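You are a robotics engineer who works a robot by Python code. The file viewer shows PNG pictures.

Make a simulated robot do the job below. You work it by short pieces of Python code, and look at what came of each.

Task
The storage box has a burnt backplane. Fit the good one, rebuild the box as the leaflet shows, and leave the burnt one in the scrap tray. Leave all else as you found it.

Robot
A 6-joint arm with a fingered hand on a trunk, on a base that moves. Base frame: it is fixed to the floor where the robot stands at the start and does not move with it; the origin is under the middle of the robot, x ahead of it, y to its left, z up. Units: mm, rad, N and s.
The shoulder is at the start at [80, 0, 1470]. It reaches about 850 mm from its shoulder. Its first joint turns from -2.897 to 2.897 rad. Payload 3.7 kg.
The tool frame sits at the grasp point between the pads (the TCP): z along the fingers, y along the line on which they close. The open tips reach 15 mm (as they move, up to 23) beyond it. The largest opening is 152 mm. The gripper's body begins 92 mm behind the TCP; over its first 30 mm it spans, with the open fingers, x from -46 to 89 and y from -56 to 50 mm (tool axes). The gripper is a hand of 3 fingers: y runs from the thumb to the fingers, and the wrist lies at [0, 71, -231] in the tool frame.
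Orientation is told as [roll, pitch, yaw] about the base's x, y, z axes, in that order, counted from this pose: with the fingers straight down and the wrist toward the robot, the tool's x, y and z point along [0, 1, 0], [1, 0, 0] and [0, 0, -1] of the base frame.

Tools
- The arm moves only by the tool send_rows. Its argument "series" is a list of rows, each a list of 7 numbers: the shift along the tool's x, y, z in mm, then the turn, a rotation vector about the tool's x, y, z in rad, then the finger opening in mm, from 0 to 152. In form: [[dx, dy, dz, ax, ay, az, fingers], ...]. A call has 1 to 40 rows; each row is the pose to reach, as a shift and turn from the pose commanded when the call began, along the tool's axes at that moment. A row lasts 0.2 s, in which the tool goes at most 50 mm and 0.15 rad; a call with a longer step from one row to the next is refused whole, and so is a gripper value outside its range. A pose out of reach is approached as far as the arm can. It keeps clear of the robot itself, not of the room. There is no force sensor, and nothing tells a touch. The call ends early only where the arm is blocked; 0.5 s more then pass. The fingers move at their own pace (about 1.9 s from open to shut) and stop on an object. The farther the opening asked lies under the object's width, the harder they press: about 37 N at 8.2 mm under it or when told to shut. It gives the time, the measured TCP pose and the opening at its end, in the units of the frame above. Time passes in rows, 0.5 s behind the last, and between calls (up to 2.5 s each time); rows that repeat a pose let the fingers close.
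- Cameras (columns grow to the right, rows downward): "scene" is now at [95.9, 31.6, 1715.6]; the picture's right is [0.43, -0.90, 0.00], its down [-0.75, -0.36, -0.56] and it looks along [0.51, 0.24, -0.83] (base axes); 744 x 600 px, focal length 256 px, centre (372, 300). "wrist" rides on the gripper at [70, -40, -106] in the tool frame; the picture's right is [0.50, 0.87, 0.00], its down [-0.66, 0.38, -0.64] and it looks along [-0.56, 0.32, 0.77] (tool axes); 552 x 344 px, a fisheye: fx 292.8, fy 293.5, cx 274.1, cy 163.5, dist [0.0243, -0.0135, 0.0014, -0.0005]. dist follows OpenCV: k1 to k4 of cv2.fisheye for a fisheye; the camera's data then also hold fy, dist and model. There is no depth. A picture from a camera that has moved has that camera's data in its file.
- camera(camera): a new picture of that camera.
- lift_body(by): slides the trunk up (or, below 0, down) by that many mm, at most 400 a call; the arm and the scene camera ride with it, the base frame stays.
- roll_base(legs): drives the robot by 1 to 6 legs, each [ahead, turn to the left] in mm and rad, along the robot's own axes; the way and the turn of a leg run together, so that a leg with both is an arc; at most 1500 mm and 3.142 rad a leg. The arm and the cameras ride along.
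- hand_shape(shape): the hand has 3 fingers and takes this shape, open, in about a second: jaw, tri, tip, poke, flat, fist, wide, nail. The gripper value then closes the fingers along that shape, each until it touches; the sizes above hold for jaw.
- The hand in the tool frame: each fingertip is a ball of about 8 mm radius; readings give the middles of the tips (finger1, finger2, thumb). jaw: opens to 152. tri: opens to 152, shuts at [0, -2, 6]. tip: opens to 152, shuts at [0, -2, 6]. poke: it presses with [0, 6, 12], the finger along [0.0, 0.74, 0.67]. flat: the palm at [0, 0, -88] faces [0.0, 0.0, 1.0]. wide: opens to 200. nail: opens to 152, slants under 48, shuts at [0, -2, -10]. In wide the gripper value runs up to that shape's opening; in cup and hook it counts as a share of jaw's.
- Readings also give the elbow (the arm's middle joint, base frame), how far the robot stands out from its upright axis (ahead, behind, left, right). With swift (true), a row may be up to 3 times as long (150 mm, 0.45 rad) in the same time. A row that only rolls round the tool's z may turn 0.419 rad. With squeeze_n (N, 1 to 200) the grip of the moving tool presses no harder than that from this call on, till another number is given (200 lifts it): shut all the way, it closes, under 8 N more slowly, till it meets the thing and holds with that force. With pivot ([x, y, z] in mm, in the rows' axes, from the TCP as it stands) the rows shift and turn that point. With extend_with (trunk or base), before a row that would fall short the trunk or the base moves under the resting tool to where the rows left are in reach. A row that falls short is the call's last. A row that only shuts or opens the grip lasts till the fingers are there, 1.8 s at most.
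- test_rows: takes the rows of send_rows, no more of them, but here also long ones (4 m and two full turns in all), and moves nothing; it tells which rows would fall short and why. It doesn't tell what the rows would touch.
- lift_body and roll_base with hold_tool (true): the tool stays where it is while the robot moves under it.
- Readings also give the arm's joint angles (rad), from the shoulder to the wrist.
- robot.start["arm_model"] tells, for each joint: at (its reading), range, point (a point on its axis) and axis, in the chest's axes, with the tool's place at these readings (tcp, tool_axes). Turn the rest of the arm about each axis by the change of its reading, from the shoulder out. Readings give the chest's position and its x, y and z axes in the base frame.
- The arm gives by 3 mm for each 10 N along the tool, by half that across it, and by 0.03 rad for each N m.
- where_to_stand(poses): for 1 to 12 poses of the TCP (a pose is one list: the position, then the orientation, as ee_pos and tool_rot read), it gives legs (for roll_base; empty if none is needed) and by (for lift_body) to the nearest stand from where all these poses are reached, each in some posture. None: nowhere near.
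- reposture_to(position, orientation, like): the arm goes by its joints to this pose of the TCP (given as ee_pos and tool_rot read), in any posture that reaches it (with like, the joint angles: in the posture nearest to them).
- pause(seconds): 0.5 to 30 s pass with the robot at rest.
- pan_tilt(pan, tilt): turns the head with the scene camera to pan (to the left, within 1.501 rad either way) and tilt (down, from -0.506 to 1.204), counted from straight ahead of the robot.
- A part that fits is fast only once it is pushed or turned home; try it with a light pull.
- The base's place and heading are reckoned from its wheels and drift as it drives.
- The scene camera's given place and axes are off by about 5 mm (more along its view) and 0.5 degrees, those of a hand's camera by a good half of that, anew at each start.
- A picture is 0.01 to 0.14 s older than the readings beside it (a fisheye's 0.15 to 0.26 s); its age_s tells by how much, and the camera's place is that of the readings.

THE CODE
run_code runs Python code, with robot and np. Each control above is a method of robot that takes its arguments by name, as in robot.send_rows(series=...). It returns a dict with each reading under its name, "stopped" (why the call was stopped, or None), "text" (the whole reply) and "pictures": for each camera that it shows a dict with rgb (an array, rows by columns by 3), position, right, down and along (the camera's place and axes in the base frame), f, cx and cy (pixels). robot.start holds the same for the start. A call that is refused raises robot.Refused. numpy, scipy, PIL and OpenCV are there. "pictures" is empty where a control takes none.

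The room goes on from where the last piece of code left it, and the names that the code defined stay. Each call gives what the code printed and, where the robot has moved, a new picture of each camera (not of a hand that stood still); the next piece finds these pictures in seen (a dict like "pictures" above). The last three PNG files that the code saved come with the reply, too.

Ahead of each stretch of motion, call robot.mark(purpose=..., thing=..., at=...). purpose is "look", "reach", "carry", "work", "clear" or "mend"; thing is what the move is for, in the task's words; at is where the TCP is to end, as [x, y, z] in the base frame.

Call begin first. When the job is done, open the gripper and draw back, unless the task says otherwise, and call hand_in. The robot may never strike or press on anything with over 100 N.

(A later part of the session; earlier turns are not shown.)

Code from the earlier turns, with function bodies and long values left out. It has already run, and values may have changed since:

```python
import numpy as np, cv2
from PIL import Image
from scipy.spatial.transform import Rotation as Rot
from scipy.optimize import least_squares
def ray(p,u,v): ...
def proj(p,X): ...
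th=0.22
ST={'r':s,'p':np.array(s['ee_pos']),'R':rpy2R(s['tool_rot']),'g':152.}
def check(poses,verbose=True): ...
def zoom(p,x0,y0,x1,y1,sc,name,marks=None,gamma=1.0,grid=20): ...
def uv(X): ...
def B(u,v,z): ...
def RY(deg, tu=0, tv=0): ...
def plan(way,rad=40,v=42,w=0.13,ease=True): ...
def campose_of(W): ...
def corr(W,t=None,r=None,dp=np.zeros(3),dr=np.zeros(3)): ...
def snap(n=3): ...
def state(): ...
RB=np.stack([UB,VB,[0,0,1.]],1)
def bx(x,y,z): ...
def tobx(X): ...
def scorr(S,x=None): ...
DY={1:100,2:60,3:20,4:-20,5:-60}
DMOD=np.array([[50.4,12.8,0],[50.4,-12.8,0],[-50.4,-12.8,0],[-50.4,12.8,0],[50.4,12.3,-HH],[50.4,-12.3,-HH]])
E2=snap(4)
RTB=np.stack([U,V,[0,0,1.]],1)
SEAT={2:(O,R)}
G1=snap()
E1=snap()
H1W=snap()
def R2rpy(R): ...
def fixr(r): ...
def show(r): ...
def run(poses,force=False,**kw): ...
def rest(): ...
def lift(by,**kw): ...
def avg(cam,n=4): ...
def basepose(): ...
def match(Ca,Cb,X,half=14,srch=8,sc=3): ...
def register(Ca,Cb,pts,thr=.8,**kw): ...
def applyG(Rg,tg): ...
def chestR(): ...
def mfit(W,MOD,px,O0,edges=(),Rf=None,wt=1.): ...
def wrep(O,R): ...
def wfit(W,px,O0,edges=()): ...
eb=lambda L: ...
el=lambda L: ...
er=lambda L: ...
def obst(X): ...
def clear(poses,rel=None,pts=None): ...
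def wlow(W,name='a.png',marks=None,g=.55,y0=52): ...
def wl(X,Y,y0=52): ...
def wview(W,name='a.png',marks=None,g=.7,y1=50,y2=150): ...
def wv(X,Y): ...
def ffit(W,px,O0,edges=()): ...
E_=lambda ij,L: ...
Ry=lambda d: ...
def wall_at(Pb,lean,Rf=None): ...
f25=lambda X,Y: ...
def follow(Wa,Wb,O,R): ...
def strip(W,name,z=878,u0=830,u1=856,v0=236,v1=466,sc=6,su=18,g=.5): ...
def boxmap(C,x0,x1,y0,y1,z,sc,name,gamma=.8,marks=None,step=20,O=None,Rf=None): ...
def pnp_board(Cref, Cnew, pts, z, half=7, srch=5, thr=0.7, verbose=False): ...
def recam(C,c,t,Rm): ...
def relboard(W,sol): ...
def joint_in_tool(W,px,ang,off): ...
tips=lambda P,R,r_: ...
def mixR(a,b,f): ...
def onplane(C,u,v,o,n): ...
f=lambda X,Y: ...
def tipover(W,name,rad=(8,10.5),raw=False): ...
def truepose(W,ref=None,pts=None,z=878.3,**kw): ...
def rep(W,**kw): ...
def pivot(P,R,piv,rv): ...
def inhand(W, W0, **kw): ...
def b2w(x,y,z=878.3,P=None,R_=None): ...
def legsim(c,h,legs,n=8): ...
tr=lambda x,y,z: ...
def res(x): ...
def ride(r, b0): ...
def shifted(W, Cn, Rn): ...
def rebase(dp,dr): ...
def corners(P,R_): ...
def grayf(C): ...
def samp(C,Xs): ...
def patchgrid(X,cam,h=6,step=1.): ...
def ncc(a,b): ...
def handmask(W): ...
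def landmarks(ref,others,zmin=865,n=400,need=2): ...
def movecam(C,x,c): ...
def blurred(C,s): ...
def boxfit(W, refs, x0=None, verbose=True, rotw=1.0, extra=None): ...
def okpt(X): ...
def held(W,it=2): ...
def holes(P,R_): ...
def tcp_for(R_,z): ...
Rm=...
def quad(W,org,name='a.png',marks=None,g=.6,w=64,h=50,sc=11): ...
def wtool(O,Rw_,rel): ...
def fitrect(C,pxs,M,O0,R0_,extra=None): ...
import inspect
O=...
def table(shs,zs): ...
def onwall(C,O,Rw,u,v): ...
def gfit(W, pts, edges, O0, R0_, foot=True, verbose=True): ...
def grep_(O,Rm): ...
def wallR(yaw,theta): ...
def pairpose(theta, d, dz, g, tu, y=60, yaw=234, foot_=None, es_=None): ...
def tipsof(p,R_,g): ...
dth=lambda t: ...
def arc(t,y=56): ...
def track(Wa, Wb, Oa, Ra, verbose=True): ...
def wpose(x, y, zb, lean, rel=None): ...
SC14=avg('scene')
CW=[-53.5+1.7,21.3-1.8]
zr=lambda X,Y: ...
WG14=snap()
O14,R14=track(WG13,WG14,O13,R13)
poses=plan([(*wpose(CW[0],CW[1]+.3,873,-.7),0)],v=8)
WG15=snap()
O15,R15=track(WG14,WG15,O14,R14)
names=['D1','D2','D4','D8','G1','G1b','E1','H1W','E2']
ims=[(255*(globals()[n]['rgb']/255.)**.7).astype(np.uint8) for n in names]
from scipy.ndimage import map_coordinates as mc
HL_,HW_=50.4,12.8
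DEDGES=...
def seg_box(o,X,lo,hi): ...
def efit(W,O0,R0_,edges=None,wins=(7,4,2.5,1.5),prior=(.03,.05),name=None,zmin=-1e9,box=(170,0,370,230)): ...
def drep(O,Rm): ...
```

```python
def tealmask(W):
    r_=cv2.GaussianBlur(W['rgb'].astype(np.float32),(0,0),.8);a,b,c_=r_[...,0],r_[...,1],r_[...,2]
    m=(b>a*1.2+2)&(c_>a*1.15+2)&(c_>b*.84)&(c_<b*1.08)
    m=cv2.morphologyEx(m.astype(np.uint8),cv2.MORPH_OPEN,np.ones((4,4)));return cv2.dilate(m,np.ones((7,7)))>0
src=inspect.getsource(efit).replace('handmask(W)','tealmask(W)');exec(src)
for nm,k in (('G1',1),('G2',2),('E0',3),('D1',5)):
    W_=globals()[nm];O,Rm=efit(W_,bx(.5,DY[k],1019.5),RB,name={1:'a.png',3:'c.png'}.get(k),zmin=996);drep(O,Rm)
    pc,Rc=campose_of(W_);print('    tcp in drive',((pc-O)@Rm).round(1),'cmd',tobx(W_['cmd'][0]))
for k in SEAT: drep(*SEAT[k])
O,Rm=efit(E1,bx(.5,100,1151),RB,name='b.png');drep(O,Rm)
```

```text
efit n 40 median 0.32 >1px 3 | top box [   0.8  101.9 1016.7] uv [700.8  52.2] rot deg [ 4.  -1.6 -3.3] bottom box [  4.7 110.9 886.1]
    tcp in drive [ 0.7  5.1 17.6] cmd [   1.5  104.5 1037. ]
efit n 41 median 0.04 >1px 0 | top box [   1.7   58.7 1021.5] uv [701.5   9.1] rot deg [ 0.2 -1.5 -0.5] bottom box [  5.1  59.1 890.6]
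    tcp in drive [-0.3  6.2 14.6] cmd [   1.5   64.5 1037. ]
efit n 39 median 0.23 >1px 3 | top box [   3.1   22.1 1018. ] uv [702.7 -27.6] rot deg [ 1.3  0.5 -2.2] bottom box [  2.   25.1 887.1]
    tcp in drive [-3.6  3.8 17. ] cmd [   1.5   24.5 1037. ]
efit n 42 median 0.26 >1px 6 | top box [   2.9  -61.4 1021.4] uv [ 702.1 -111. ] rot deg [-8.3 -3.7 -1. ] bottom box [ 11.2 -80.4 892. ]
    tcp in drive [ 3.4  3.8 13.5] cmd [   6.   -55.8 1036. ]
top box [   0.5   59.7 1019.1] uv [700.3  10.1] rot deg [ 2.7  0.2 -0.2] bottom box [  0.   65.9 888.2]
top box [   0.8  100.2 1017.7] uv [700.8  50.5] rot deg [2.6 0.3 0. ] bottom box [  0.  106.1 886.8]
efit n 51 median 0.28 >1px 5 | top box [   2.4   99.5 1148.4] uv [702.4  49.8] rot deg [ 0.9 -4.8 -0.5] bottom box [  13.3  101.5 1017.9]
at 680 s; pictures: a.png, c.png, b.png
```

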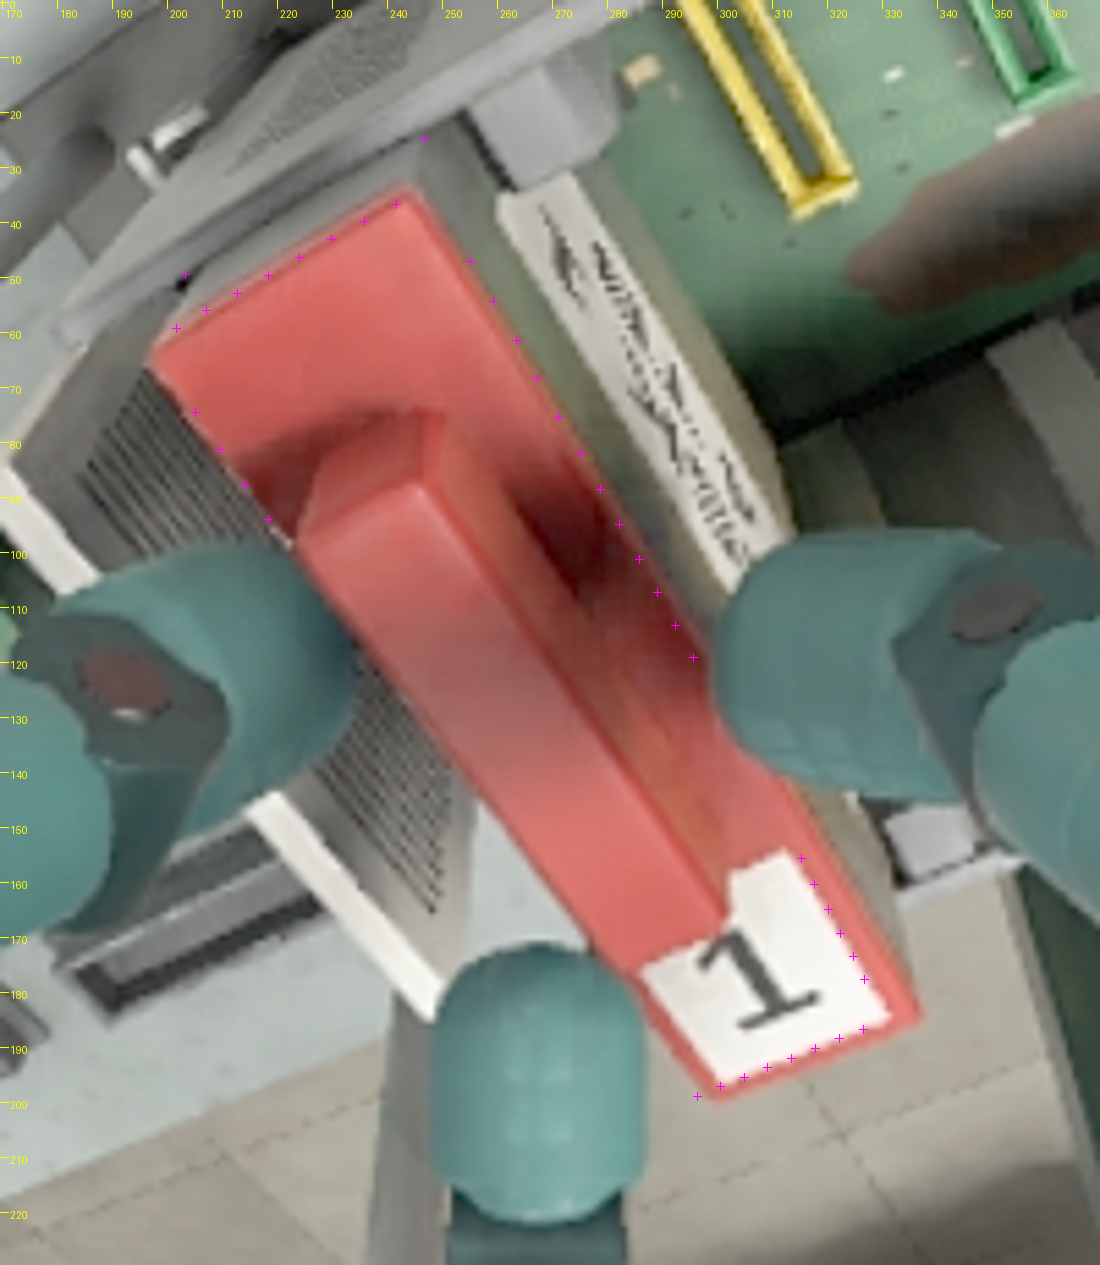

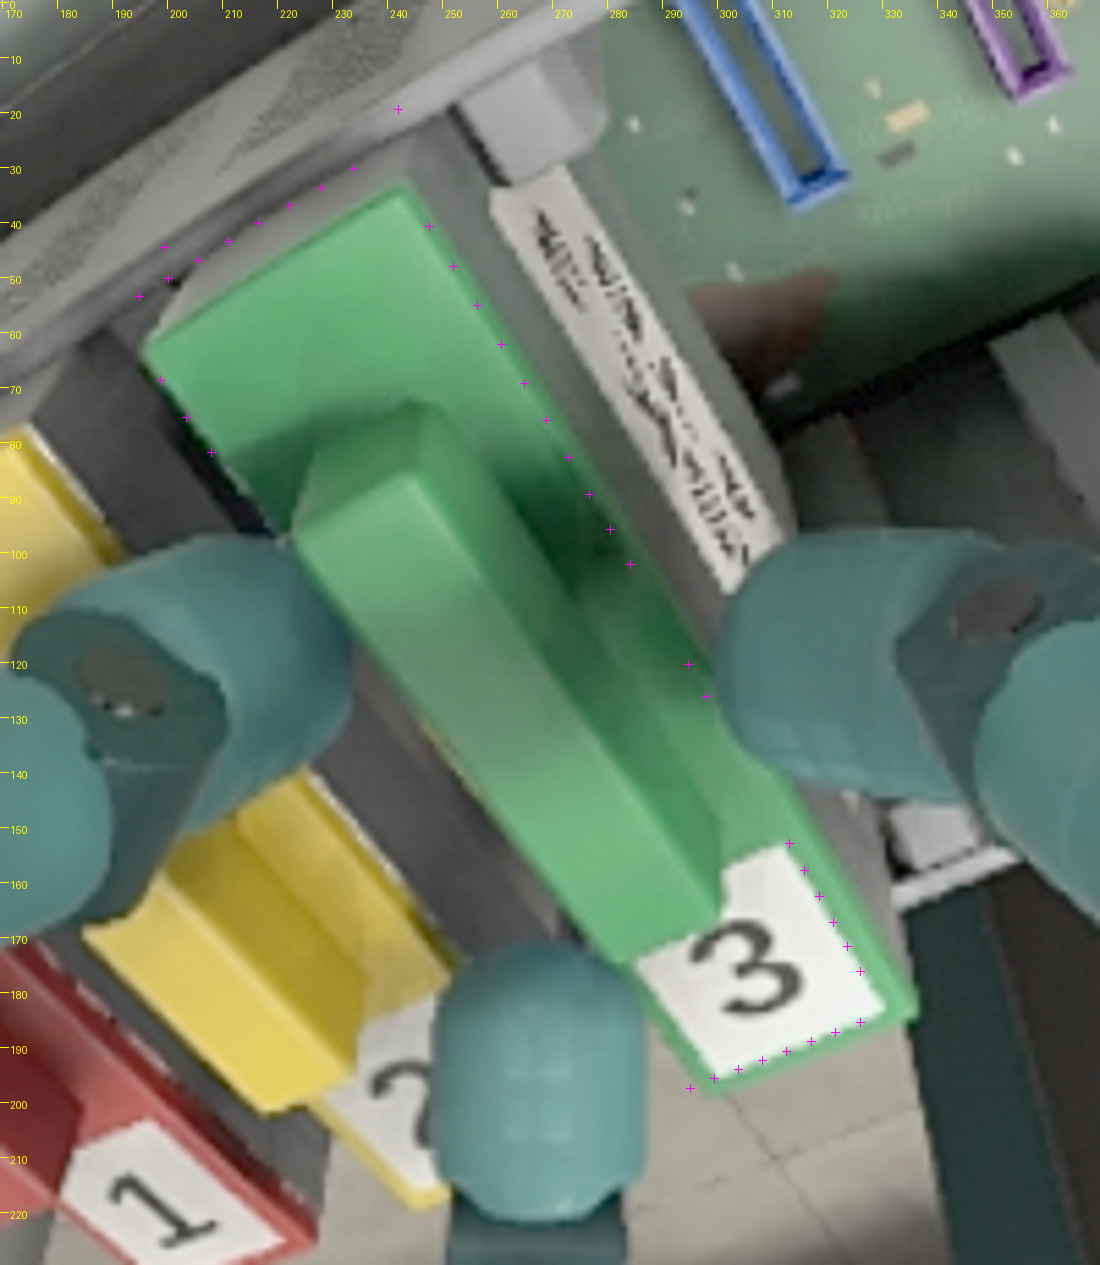

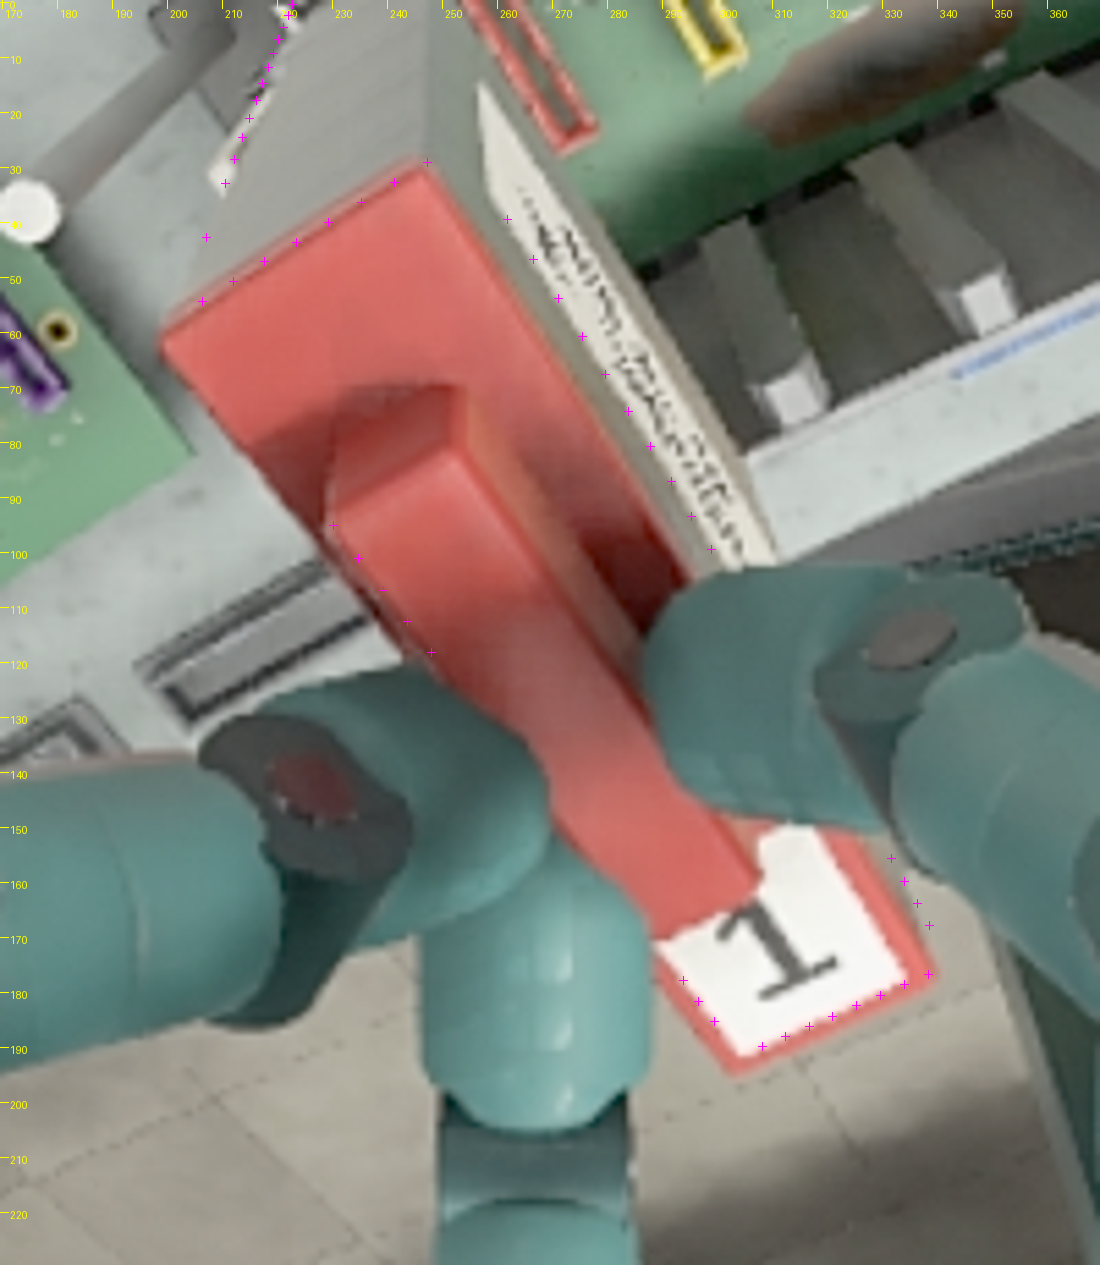

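```python
def cscore(W,k):
    r_=cv2.GaussianBlur(W['rgb'].astype(np.float32),(0,0),.5);a,b,c_=r_[...,0],r_[...,1],r_[...,2]
    s={1:a-(b+c_)/2,2:(a+b)/2-c_,3:b-(a+c_)/2,4:c_-a,5:(a+c_)/2-b}[k];return s/((a+b+c_)/3+40)
PE=[((HL_,HW_,0),(HL_,-HW_,0),8),((HL_,-HW_,0),(-HL_,-HW_,0),24),((-HL_,-HW_,0),(-HL_,HW_,0),8),((-HL_,HW_,0),(HL_,HW_,0),24)]
BLE=([50.4,12.3,0],[50.4,12.3,-131]);BRE=([50.4,-12.3,-131],[-50.4,-12.3,-131]);BVE=([50.4,-12.3,0],[50.4,-12.3,-131])
def cfit(W,k,O0,R0_,ed=(),wins=(12,6,3,2),prior=(.02,.05),name=None,box=(170,0,370,230),sc=5.5):
    C=corr(W);img=cscore(W,k);hm=tealmask(W);O,Rm=O0.copy(),R0_.copy();M=[];D=[];x=np.zeros(6)
    for a,b,n in PE:
        a,b=np.array(a,float),np.array(b,float)
        for t in (np.arange(n)+.5)/n*.88+.06: M.append(a+t*(b-a));D.append((b-a)/np.linalg.norm(b-a))
    M,D=np.array(M),np.array(D)
    for win in wins:
        X=O+M@Rm.T;q=proj(C,X);t=proj(C,X+D@Rm.T)-q;t/=np.linalg.norm(t,axis=1,keepdims=True);n=np.stack([-t[:,1],t[:,0]],1)
        out=np.cross([0,0,1.],D);n*=np.sign(((proj(C,X+out@Rm.T)-q)*n).sum(1))[:,None]
        ok=(q[:,0]>3)&(q[:,0]<548)&(q[:,1]>2)&(q[:,1]<340)&~seg_box((C['position']-O)@Rm,M,np.array([-16,-7,.3]),np.array([38,7,17.5]))
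        s=np.arange(-win-1,win+1.01,.25);Pq=q[:,None]+s[None,:,None]*n[:,None]
        pr=sum(mc(img,[Pq[...,1]+j*t[:,None,1],Pq[...,0]+j*t[:,None,0]],order=1,mode='nearest') for j in (-1,0,1))/3
        gr=pr[:,:-6]-pr[:,6:];ss=s[3:-3];j=(gr*np.exp(-.5*(ss/win/1.5)**2)).argmax(1);gm=gr[np.arange(len(j)),j]
        tg_=q+ss[j][:,None]*n;ti=np.clip(tg_.round().astype(int),0,[551,343]);ok&=(gm>.06)&(j>0)&(j<len(ss)-1)&~hm[ti[:,1],ti[:,0]]
        def f_(x):
            Rr=Rot.from_rotvec(x[3:]/100).as_matrix()@R0_;Oo=O0+x[:3];e=((proj(C,Oo+M[ok]@Rr.T)-tg_[ok])*n[ok]).sum(1);e2=[]
            for a_,b_,pq in ed:
                nn=np.cross(Oo+Rr@a_-C['position'],Oo+Rr@b_-C['position']);e2.append(ray(C,*pq)@nn/np.linalg.norm(nn)*293)
            return np.r_[e,np.repeat(e2,4),x[:3]*prior[0],x[3:]*prior[1]]
        so=least_squares(f_,x,loss='cauchy',f_scale=max(.7,win/3));x=so.x;O,Rm=O0+x[:3],Rot.from_rotvec(x[3:]/100).as_matrix()@R0_
    e=so.fun[:ok.sum()];print('cfit n',ok.sum(),'median',np.median(np.abs(e)).round(2),'>1px',(np.abs(e)>1).sum(),'edges',so.fun[ok.sum():-6:4].round(1),end=' | ')
    if name:
        ex=np.array([np.array(a_)+(np.array(b_)-a_)*t_ for a_,b_ in (BLE,BRE,BVE) for t_ in np.linspace(0,1,9)])
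        zoom(W,*box,sc,name,gamma=.6,grid=10,marks=proj(C,O+np.r_[M[ok],ex]@Rm.T))
    drep(O,Rm);pc,Rc=campose_of(W);print('    tcp in drive',((pc-O)@Rm).round(1),'tips',[((pc+Rc@np.array(t_)-O)@Rm).round(1).tolist() for t_ in W['tips']])
    return O,Rm
for nm,k in (('G1',1),('G2',2),('E0',3),('D1',5)):
    W_=globals()[nm];O,Rm=cfit(W_,k,bx(.5,DY[k],1019.5),RB,name={3:'c.png'}.get(k))
O,Rm=cfit(E1,1,bx(.5,100,1151),RB,name='b.png')
O,Rm=cfit(H1W,1,B(648,-308,1003),RTB)
O,Rm=cfit(E2,3,bx(.5,20,1151),RB,name='a.png')
```

```text
cfit n 39 median 0.19 >1px 3 edges [] | top box [   1.4   99.2 1019.8] uv [701.4  49.6] rot deg [ 1.6 -1.4 -0.6] bottom box [  4.7 102.7 888.9]
    tcp in drive [ 0.2  6.8 14.7] tips [[0.9, -19.5, 9.0], [-22.5, 20.4, 8.5], [22.3, 19.4, 8.0]]
cfit n 39 median 0.18 >1px 0 edges [] | top box [   1.9   58.  1023.6] uv [701.7   8.4] rot deg [ 2.4 -2.8 -0.8] bottom box [  8.4  63.5 892.9]
    tcp in drive [-0.3  7.4 12.2] tips [[-0.7, -19.3, 6.7], [-23.7, 20.8, 6.8], [22.5, 20.5, 4.8]]
cfit n 38 median 0.09 >1px 1 edges [] | top box [   0.9   19.1 1021.4] uv [700.6 -30.5] rot deg [ 1.  -2.6 -0.7] bottom box [  6.9  21.3 890.5]
    tcp in drive [-0.6  6.7 13.7] tips [[-0.8, -20.0, 8.9], [-23.6, 20.6, 8.5], [22.7, 20.3, 6.3]]
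cfit n 36 median 0.17 >1px 0 edges [] | top box [   3.4  -62.  1022.7] uv [ 702.6 -111.7] rot deg [-0.9 -2.4 -0.6] bottom box [  8.9 -64.2 891.8]
    tcp in drive [ 2.5  6.1 11.7] tips [[2.4, -20.5, 4.5], [-20.2, 19.4, 6.9], [25.2, 19.9, 3.9]]
cfit n 35 median 0.05 >1px 2 edges [] | top box [   1.8  101.8 1147.9] uv [701.8  52.2] rot deg [ 2.9 -2.2  0.5] bottom box [   6.7  108.4 1017.2]
    tcp in drive [-0.1  9.7 16.4] tips [[0.0, -10.1, 12.3], [-7.5, 13.9, 14.0], [5.7, 12.8, 15.2]]
cfit n 41 median 0.13 >1px 2 edges [] | top box [ -48.2 -259.7 1003.6] uv [ 650.2 -309.1] rot deg [ 1.3 -0.2  0. ] bottom box [ -47.8 -256.7  872.6]
    tcp in drive [-0.2 10.2 16.3] tips [[-0.3, -9.6, 12.5], [-7.6, 14.4, 13.8], [6.2, 13.3, 15.3]]
cfit n 32 median 0.02 >1px 0 edges [] | top box [   1.3   17.9 1151.6] uv [701.  -31.7] rot deg [-4.7 -0.3  4.3] bottom box [   2.3    7.3 1021.1]
    tcp in drive [ 1.2 12.2 14.3] tips [[-0.9, -9.5, 8.9], [-1.8, 13.6, 12.6], [7.4, 15.8, 10.8]]
at 680 s; pictures: c.png, b.png, a.png
```

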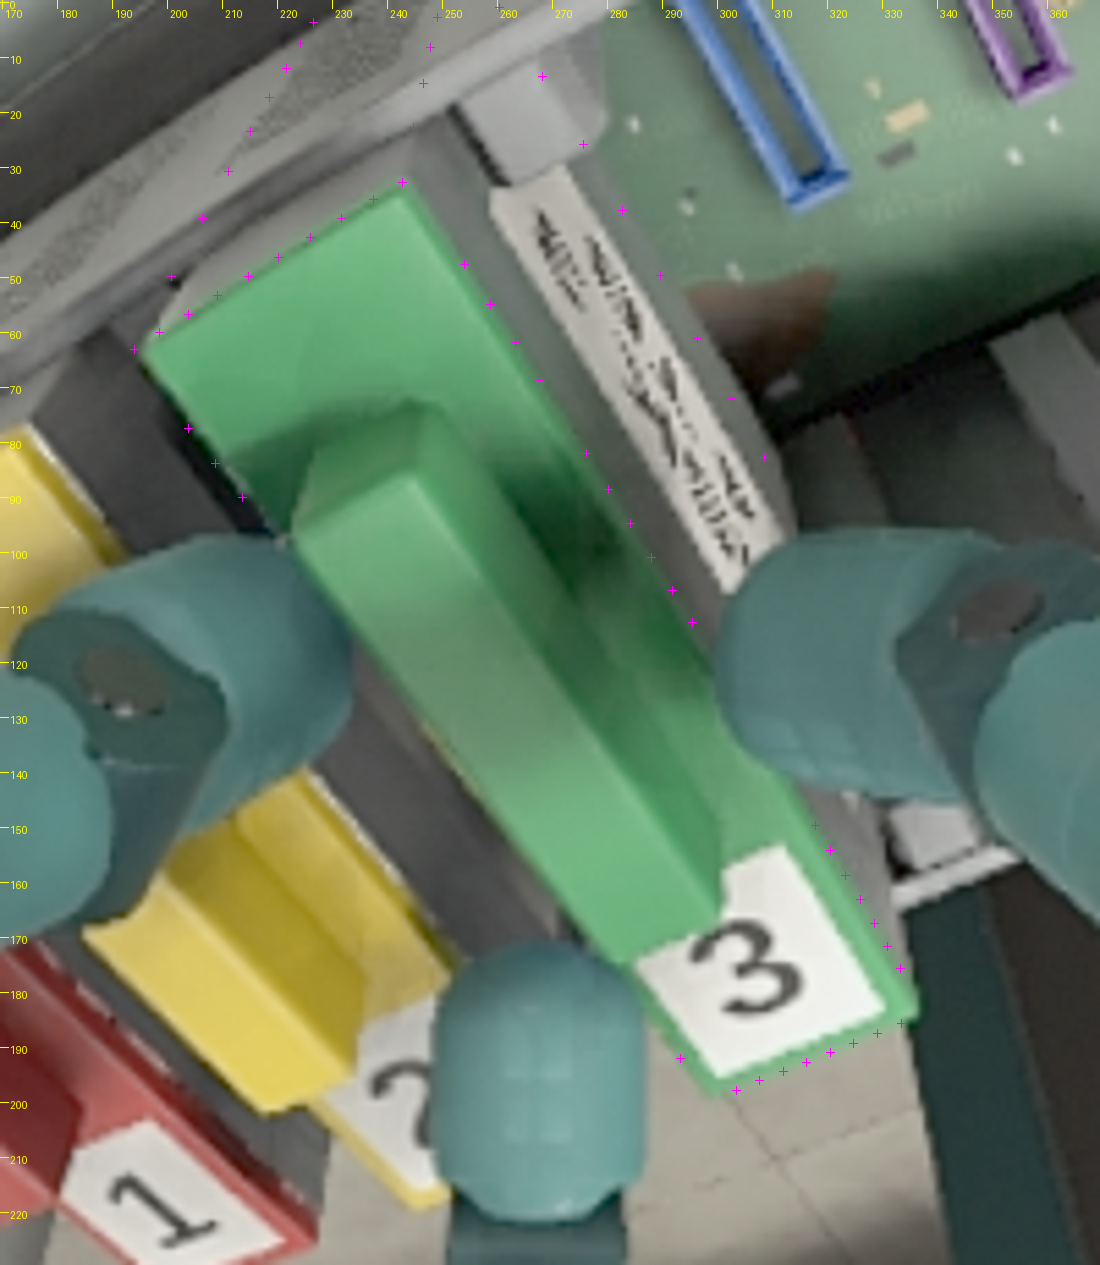

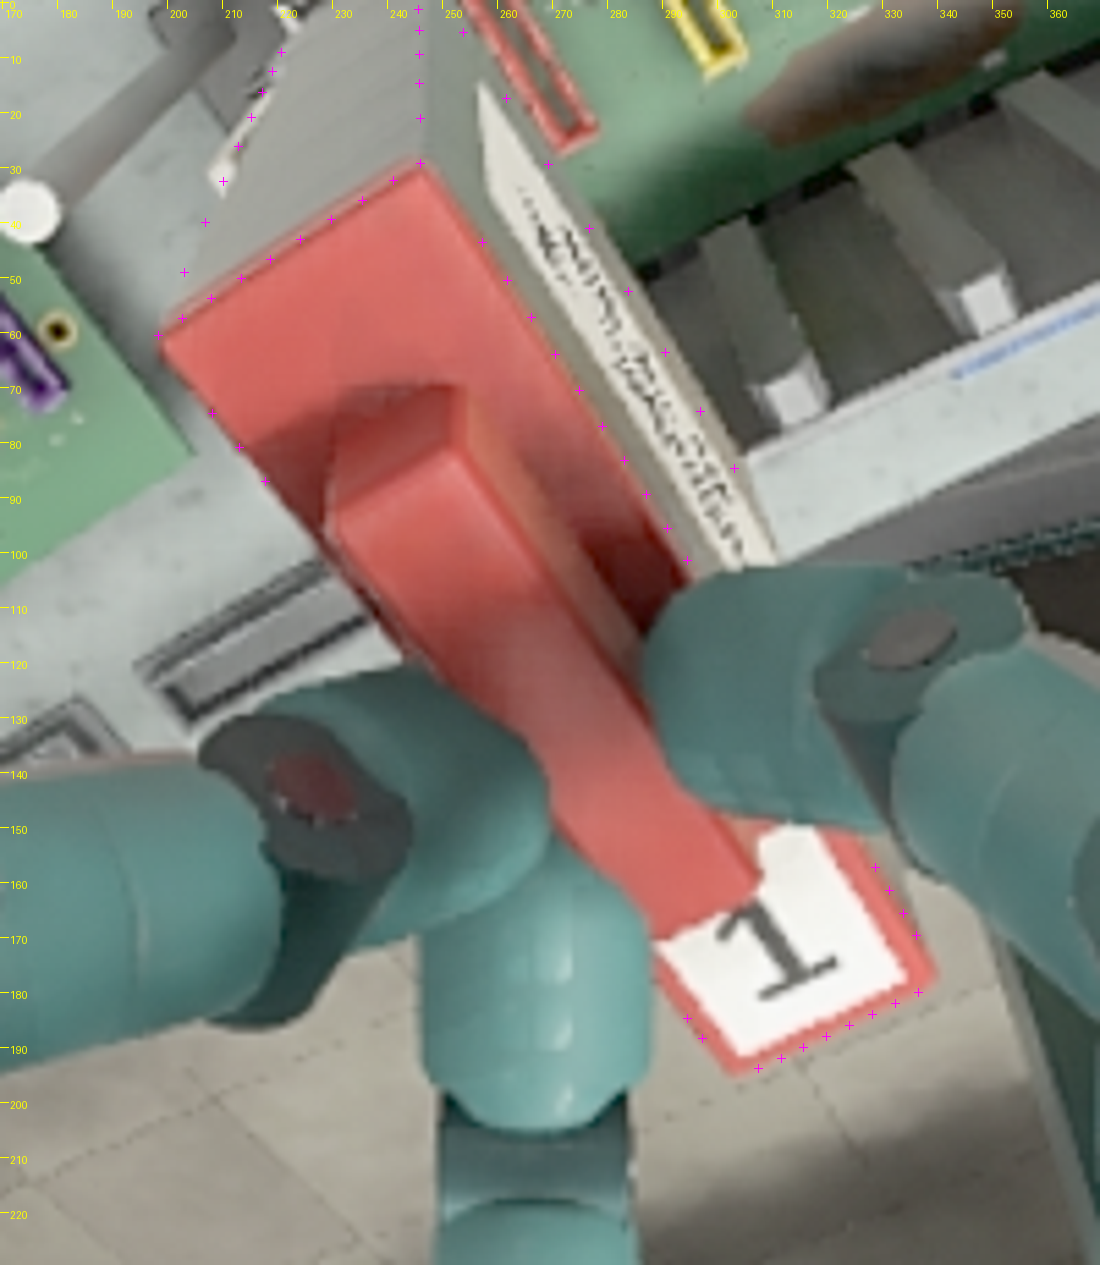

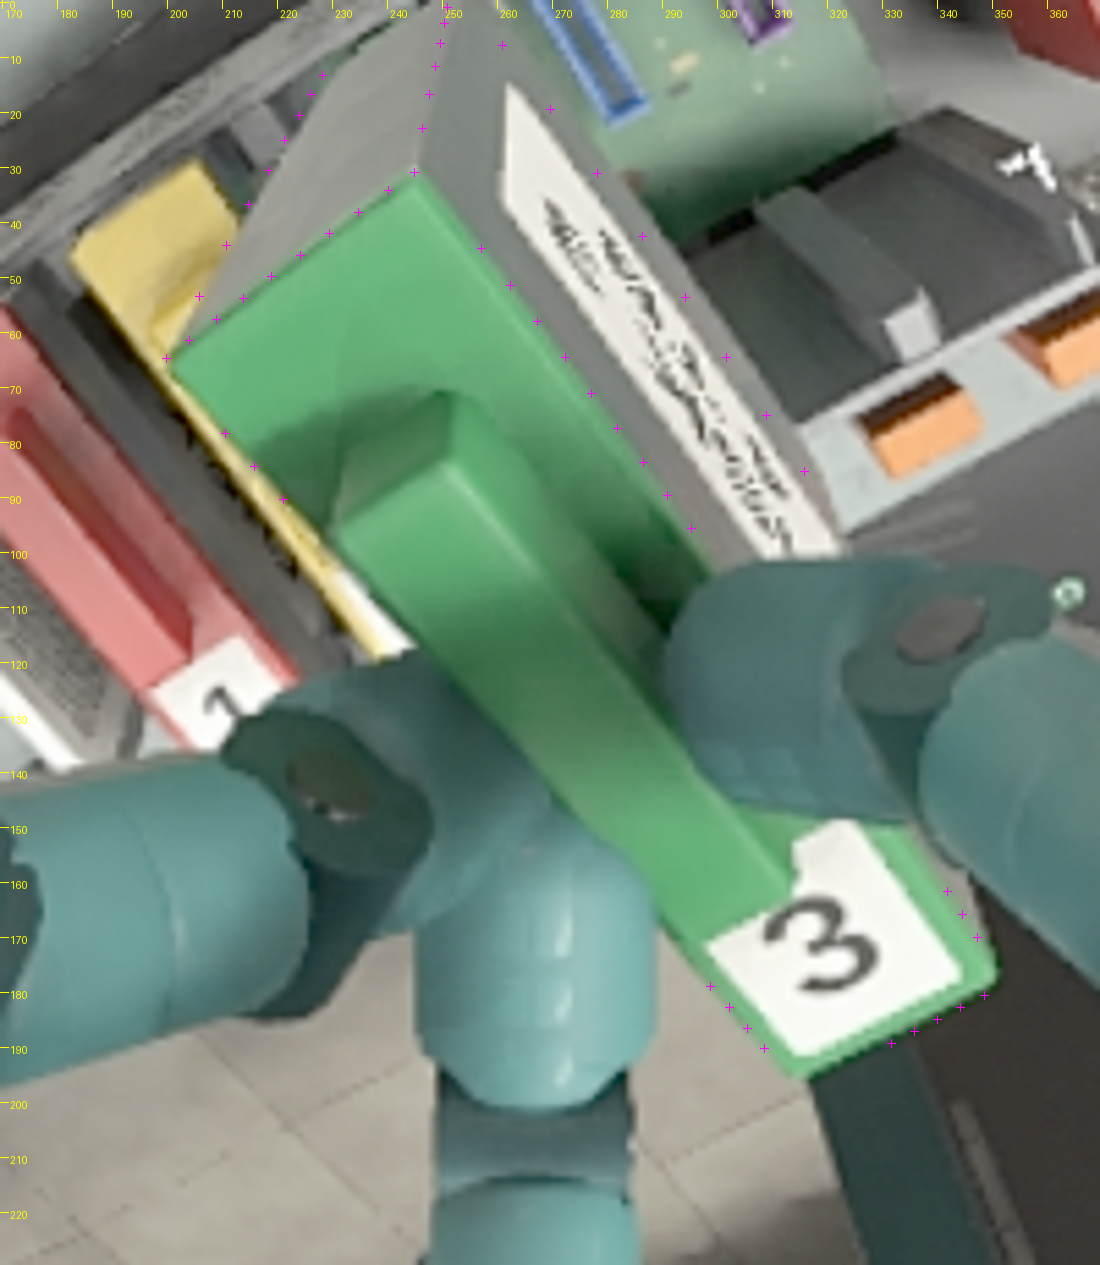

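```python
def edgeres(W,k,O,Rm,win=3):
    C=corr(W);img=cscore(W,k);hm=tealmask(W);M=[];D=[];I=[]
    for i,(a,b,n) in enumerate(PE):
        a,b=np.array(a,float),np.array(b,float)
        for t in (np.arange(n)+.5)/n*.88+.06: M.append(a+t*(b-a));D.append((b-a)/np.linalg.norm(b-a));I.append(i)
    M,D,I=np.array(M),np.array(D),np.array(I)
    X=O+M@Rm.T;q=proj(C,X);t=proj(C,X+D@Rm.T)-q;t/=np.linalg.norm(t,axis=1,keepdims=True);n=np.stack([-t[:,1],t[:,0]],1)
    n*=np.sign(((proj(C,X+np.cross([0,0,1.],D)@Rm.T)-q)*n).sum(1))[:,None]
    ok=~seg_box((C['position']-O)@Rm,M,np.array([-16,-7,.3]),np.array([38,7,17.5]))
    s=np.arange(-win-1,win+1.01,.25);Pq=q[:,None]+s[None,:,None]*n[:,None]
    pr=sum(mc(img,[Pq[...,1]+j*t[:,None,1],Pq[...,0]+j*t[:,None,0]],order=1,mode='nearest') for j in (-1,0,1))/3
    gr=pr[:,:-6]-pr[:,6:];ss=s[3:-3];j=gr.argmax(1);tg_=q+ss[j][:,None]*n;ti=tg_.round().astype(int);ok&=(gr.max(1)>.06)&(j>0)&(j<len(ss)-1)&~hm[ti[:,1],ti[:,0]]
    return M[ok],I[ok],tg_[ok],n[ok],C
dat=[]
for nm,k in (('G1',1),('G2',2),('E0',3),('D1',5)):
    W_=globals()[nm];O,Rm=cfit(W_,k,bx(.5,DY[k],1019.5),RB);dat.append((k,edgeres(W_,k,O,Rm)))
def f_(x):
    out=[]
    for i,(k,(M,I,tg_,n,C)) in enumerate(dat):
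        y=x[4+6*i:10+6*i];Rr=Rot.from_rotvec(y[3:]/100).as_matrix()@RB
        out+=list(((proj(C,bx(.8,DY[k],1019.5)+y[:3]+M@Rr.T)+x[I][:,None]*n-tg_)*n).sum(1))+list(y*[.5,.3,1.5,2,2,1])
    return np.array(out)
so=least_squares(f_,np.zeros(28),loss='cauchy',f_scale=1.);EB=so.x[:4];print('edge bias px',EB.round(2));print(so.x[4:].reshape(4,6).round(1))
src=inspect.getsource(cfit)
```

```text
cfit n 39 median 0.19 >1px 3 edges [] | top box [   1.4   99.2 1019.8] uv [701.4  49.6] rot deg [ 1.6 -1.4 -0.6] bottom box [  4.7 102.7 888.9]
    tcp in drive [ 0.2  6.8 14.7] tips [[0.9, -19.5, 9.0], [-22.5, 20.4, 8.5], [22.3, 19.4, 8.0]]
cfit n 39 median 0.18 >1px 0 edges [] | top box [   1.9   58.  1023.6] uv [701.7   8.4] rot deg [ 2.4 -2.8 -0.8] bottom box [  8.4  63.5 892.9]
    tcp in drive [-0.3  7.4 12.2] tips [[-0.7, -19.3, 6.7], [-23.7, 20.8, 6.8], [22.5, 20.5, 4.8]]
cfit n 38 median 0.09 >1px 1 edges [] | top box [   0.9   19.1 1021.4] uv [700.6 -30.5] rot deg [ 1.  -2.6 -0.7] bottom box [  6.9  21.3 890.5]
    tcp in drive [-0.6  6.7 13.7] tips [[-0.8, -20.0, 8.9], [-23.6, 20.6, 8.5], [22.7, 20.3, 6.3]]
cfit n 36 median 0.17 >1px 0 edges [] | top box [   3.4  -62.  1022.7] uv [ 702.6 -111.7] rot deg [-0.9 -2.4 -0.6] bottom box [  8.9 -64.2 891.8]
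    tcp in drive [ 2.5  6.1 11.7] tips [[2.4, -20.5, 4.5], [-20.2, 19.4, 6.9], [25.2, 19.9, 3.9]]
edge bias px [ 0.51  0.36 -1.31  1.07]
[[ 0.1 -0.6 -0.4 -0.  -0.  -0.3]
 [ 0.2 -1.3  1.5  0.1 -0.1 -0.1]
 [-0.8 -0.5 -0.2  0.  -0.1 -0.2]
 [ 1.4 -0.9  0.4 -0.1  0.1  0.1]]
at 680 s; pictures: none, as the robot has not moved
```

```python
EBs=np.concatenate([[EB[i]]*n for i,(a,b,n) in enumerate(PE)])
CFSRC=src.replace("tg_=q+ss[j][:,None]*n;ti","tg_=q+(ss[j]-EBs)[:,None]*n;ti");exec(CFSRC)
O,Rm=cfit(G1,1,bx(.5,100,1019.5),RB);O,Rm=cfit(E1,1,bx(.5,100,1151),RB);O,Rm=cfit(H1W,1,B(648,-308,1003),RTB)
HC={1:(648.3,-308.2),2:(648.4,-363.6),3:(647.6,-418.3),4:(647.5,-473.8),5:(647.3,-528.8)}
S=scorr(SC14)
mk=np.concatenate([proj(S,B(*HC[k],1003)+DMOD[:4]@RTB.T) for k in HC])
zoom(SC14,500,372,630,480,10,'a.png',gamma=.8,marks=mk)
p=ST['p'].copy();Rn=ST['R'].copy()
rel_=[(p+[0,0,4.5],Rn,0),(p+[0,0,4.5],Rn,32)]
sv=(ST['p'],ST['g']);ST['p'],ST['g']=rel_[-1][0],32
pre=B(HC[1][0]+1.5,HC[1][1]+4.5,1052)
fl=plan([(p+B(8,0,60),RY(232,-5),36),(B(675,-120,1080),RY(222),36),(B(660,-285,1085),RY(211),36),(pre,RY(210),36)],rad=[30,50,25],v=40)
ST['p'],ST['g']=sv
check(rel_+fl);clear(fl)
for q in fl: print(uv(q[0]),end=' ')
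```

```text
cfit n 41 median 0.1 >1px 3 edges [] | top box [   0.4   99.7 1017.8] uv [700.4  50.1] rot deg [-0.7  1.1  0.1] bottom box [ -2.   98.2 886.8]
    tcp in drive [ 0.6  5.7 16.9] tips [[1.3, -20.4, 10.3], [-21.6, 19.8, 10.4], [23.1, 18.3, 11.8]]
cfit n 37 median 0.13 >1px 2 edges [] | top box [   0.8  102.1 1146.2] uv [700.9  52.5] rot deg [0.8 0.1 1.1] bottom box [   0.7  103.9 1015.2]
    tcp in drive [ 0.3  8.8 18.4] tips [[0.4, -10.9, 13.6], [-7.0, 13.1, 15.8], [6.1, 11.8, 17.6]]
cfit n 40 median 0.13 >1px 3 edges [] | top box [ -49.4 -259.2 1001.4] uv [ 649.  -308.6] rot deg [0.9 2.5 0.4] bottom box [ -55.2 -257.1  870.5]
    tcp in drive [ 0.2  9.7 18.6] tips [[0.1, -10.1, 14.7], [-7.1, 13.9, 15.8], [6.6, 12.7, 18.0]]
rows 13 margin 0.126 max dq 0.14 bad [] q end [ 0.83  0.4   0.    1.72  0.68 -1.8   2.15]
{'hand post': 30.3}
[662.5 -30.  992.6] [ 666.3  -31.5 1019. ] [ 670.4  -54.4 1047.7] [ 672.7  -88.9 1064.2] [ 673.  -125.3 1075.8] [ 671.  -163.1 1081.2] [ 667.6 -201.3 1082.5] [ 664.1 -239.4 1083.6] [ 659.9 -277.1 1081.7] [ 653.3 -297.3 1063.3] [ 649.8 -303.7 1052. ]
at 680 s; pictures: a.png
```

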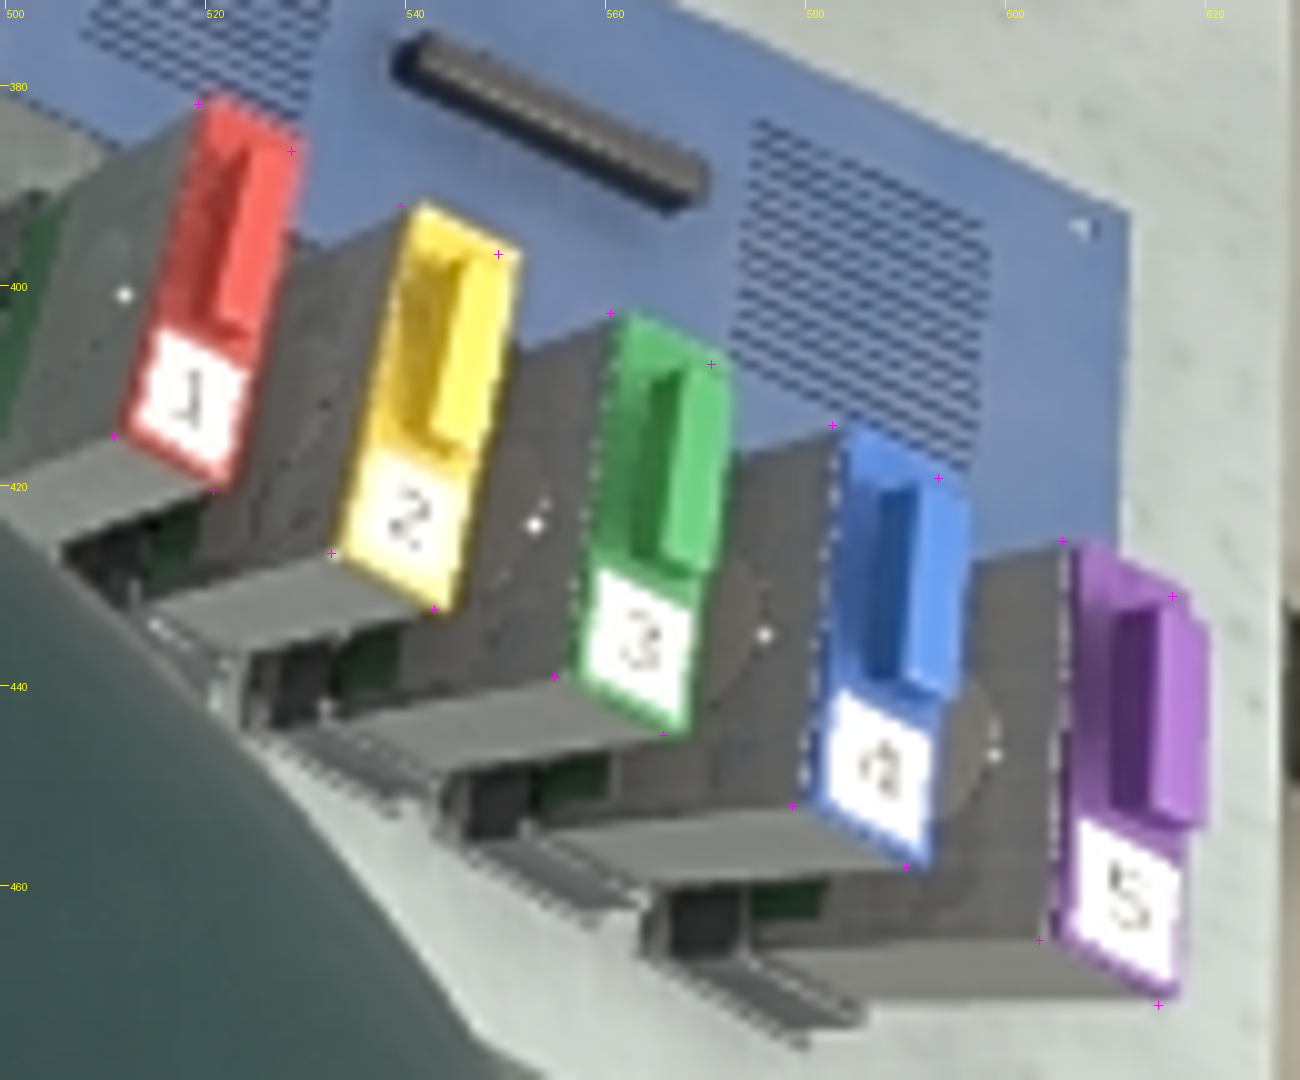

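```python
robot.mark(purpose="clear",thing="front side wall",at=(p+B(8,0,60)).tolist())
sv=(ST['p'],ST['g']);ST['p'],ST['g']=rel_[-1][0],32
pre=B(HC[1][0]+2.5,HC[1][1]+3,1044)
fl=plan([(p+B(8,0,60),RY(232,-5),36),(B(675,-120,1080),RY(222),36),(B(660,-290,1085),RY(211),36),(pre,RY(210),36)],rad=[30,50,25],v=40)
ST['p'],ST['g']=sv
run(rel_+fl[:2])
robot.mark(purpose="reach",thing="drive 1",at=B(HC[1][0]+2.5,HC[1][1]+4.5,1020).tolist())
run(fl[2:])
rest();K1=snap();state()
OK1,RK1=cfit(K1,1,B(*HC[1],1003),RTB,name='a.png',prior=(.02,.6))
```

```text
rows 4 margin 0.252 max dq 0.13 bad [] q end [ 0.14  0.27  0.    1.8   0.55 -1.76  2.38]
{'stopped': None, 't': 681.4, 'finger_gap': 34.3, 'joint angles': [0.138, 0.264, 0.0, 1.81, 0.546, -1.77, 2.388], 'robot x, y, heading': [220.1, -20.6, 0.303]} chest z 1478.0
meas-cmd uv [-2.6 -1.   2.1] [-0.01   0.004  0.006]
rows 10 margin 0.125 max dq 0.12 bad [] q end [ 0.83  0.39  0.    1.69  0.68 -1.78  2.13]
{'stopped': None, 't': 683.8, 'finger_gap': 34.6, 'joint angles': [0.829, 0.389, 0.0, 1.716, 0.668, -1.801, 2.135], 'robot x, y, heading': [220.2, -20.6, 0.303]} chest z 1478.3
meas-cmd uv [-2.6  1.8  2.2] [-0.011  0.006  0.002]
tcp [ 648.4 -303.5 1046.4] cmd [ 650.8 -305.2 1044. ] rot err [-0.013  0.005  0.002] gap 34.6 [[21.2, 13.0, 7.4], [-22.4, 13.7, 5.6], [0.4, -25.2, 6.2]]
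cfit n 34 median 0.08 >1px 0 edges [] | top box [ -45.1 -260.1 1005.1] uv [ 653.3 -309.5] rot deg [0.3 1.6 0. ] bottom box [ -48.7 -259.4  874.2]
    tcp in drive [-6.3  5.9 42.2] tips [[-6.7, -19.1, 35.2], [-29.2, 18.2, 35.9], [15.8, 18.1, 36.2]]
at 684 s; pictures: scene, wrist, a.png
```

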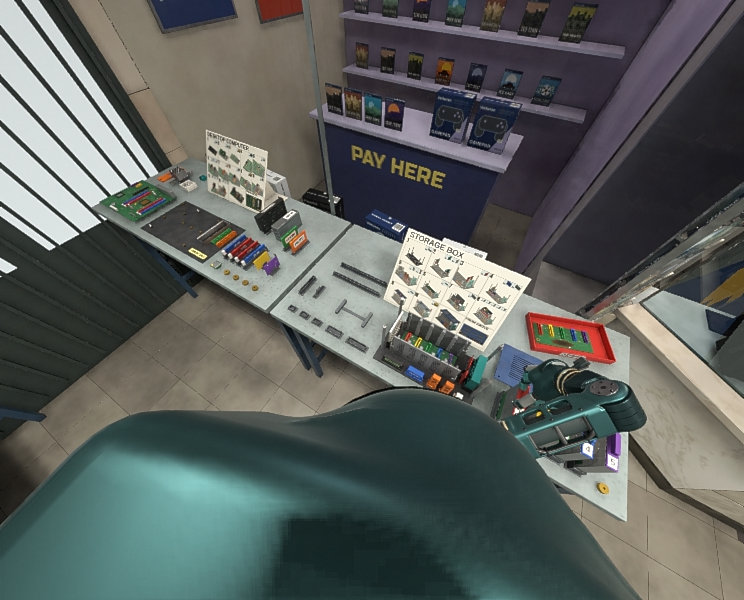

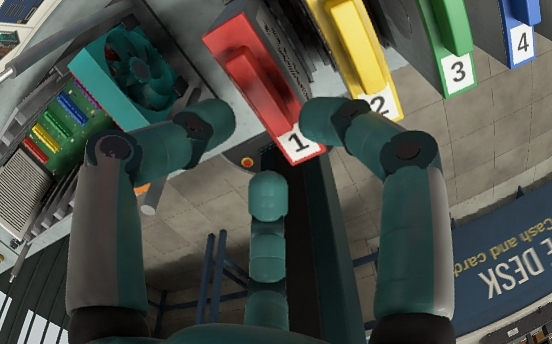

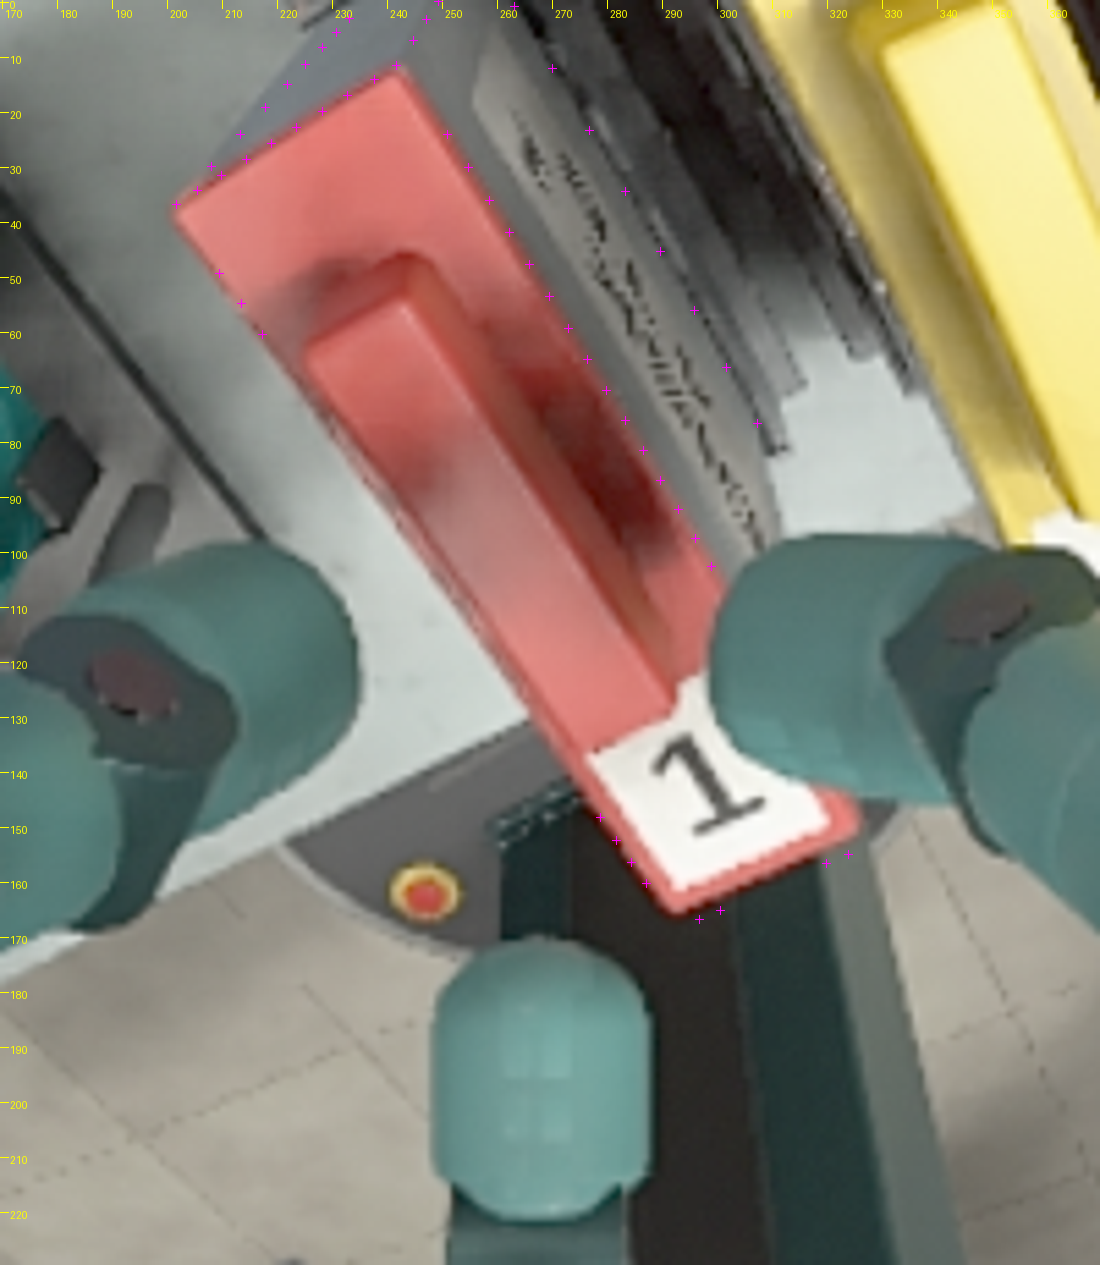

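```python
CFSRC=CFSRC.replace("x[:3]*prior[0]","x[:3]*np.array(prior[0])");exec(CFSRC)
def holderfit(W,k,O0=None,name=None): return cfit(W,k,B(*HC[k],1003) if O0 is None else O0,RTB,name=name,prior=((.02,.02,3.),np.array([3,3,.3])))
OK1,RK1=holderfit(K1,1)
tg=OK1+B(1.5,4.5,15.5)
run(plan([(np.r_[tg[:2],1032],RY(210),35),(tg,RY(210),35)],rad=6,v=9))
rest();K2=snap();state()
OK2,RK2=holderfit(K2,1,OK1,'a.png')
```

```text
cfit n 34 median 0.11 >1px 0 edges [] | top box [ -44.8 -260.4 1006.4] uv [ 653.6 -309.8] rot deg [-0.   0.  -0.3] bottom box [ -44.9 -260.4  875.4]
    tcp in drive [-5.4  5.8 41.1] tips [[-5.9, -19.1, 34.0], [-28.6, 18.1, 35.5], [16.5, 18.2, 34.6]]
rows 5 margin 0.234 max dq 0.04 bad [] q end [ 0.83  0.38  0.    1.62  0.67 -1.71  2.08]
{'stopped': None, 't': 685.6, 'finger_gap': 34.6, 'joint angles': [0.822, 0.379, 0.0, 1.642, 0.656, -1.731, 2.086], 'robot x, y, heading': [220.2, -20.6, 0.303]} chest z 1478.3
meas-cmd uv [-2.5 -0.2  1.9] [-0.011  0.006  0.002]
tcp [ 652.6 -305.4 1024. ] cmd [ 655.1 -305.3 1021.9] rot err [-0.013  0.005  0.002] gap 34.6 [[21.2, 13.0, 7.4], [-22.4, 13.7, 5.6], [0.4, -25.2, 6.2]]
cfit n 34 median 0.17 >1px 4 edges [] | top box [ -43.9 -260.9 1006.3] uv [ 654.5 -310.3] rot deg [-0.  -0.   0.1] bottom box [ -43.9 -260.9  875.3]
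    tcp in drive [-1.   5.  18.4] tips [[-1.6, -19.9, 11.3], [-24.2, 17.4, 12.9], [20.9, 17.3, 12.0]]
at 686 s; pictures: scene, wrist, a.png
```

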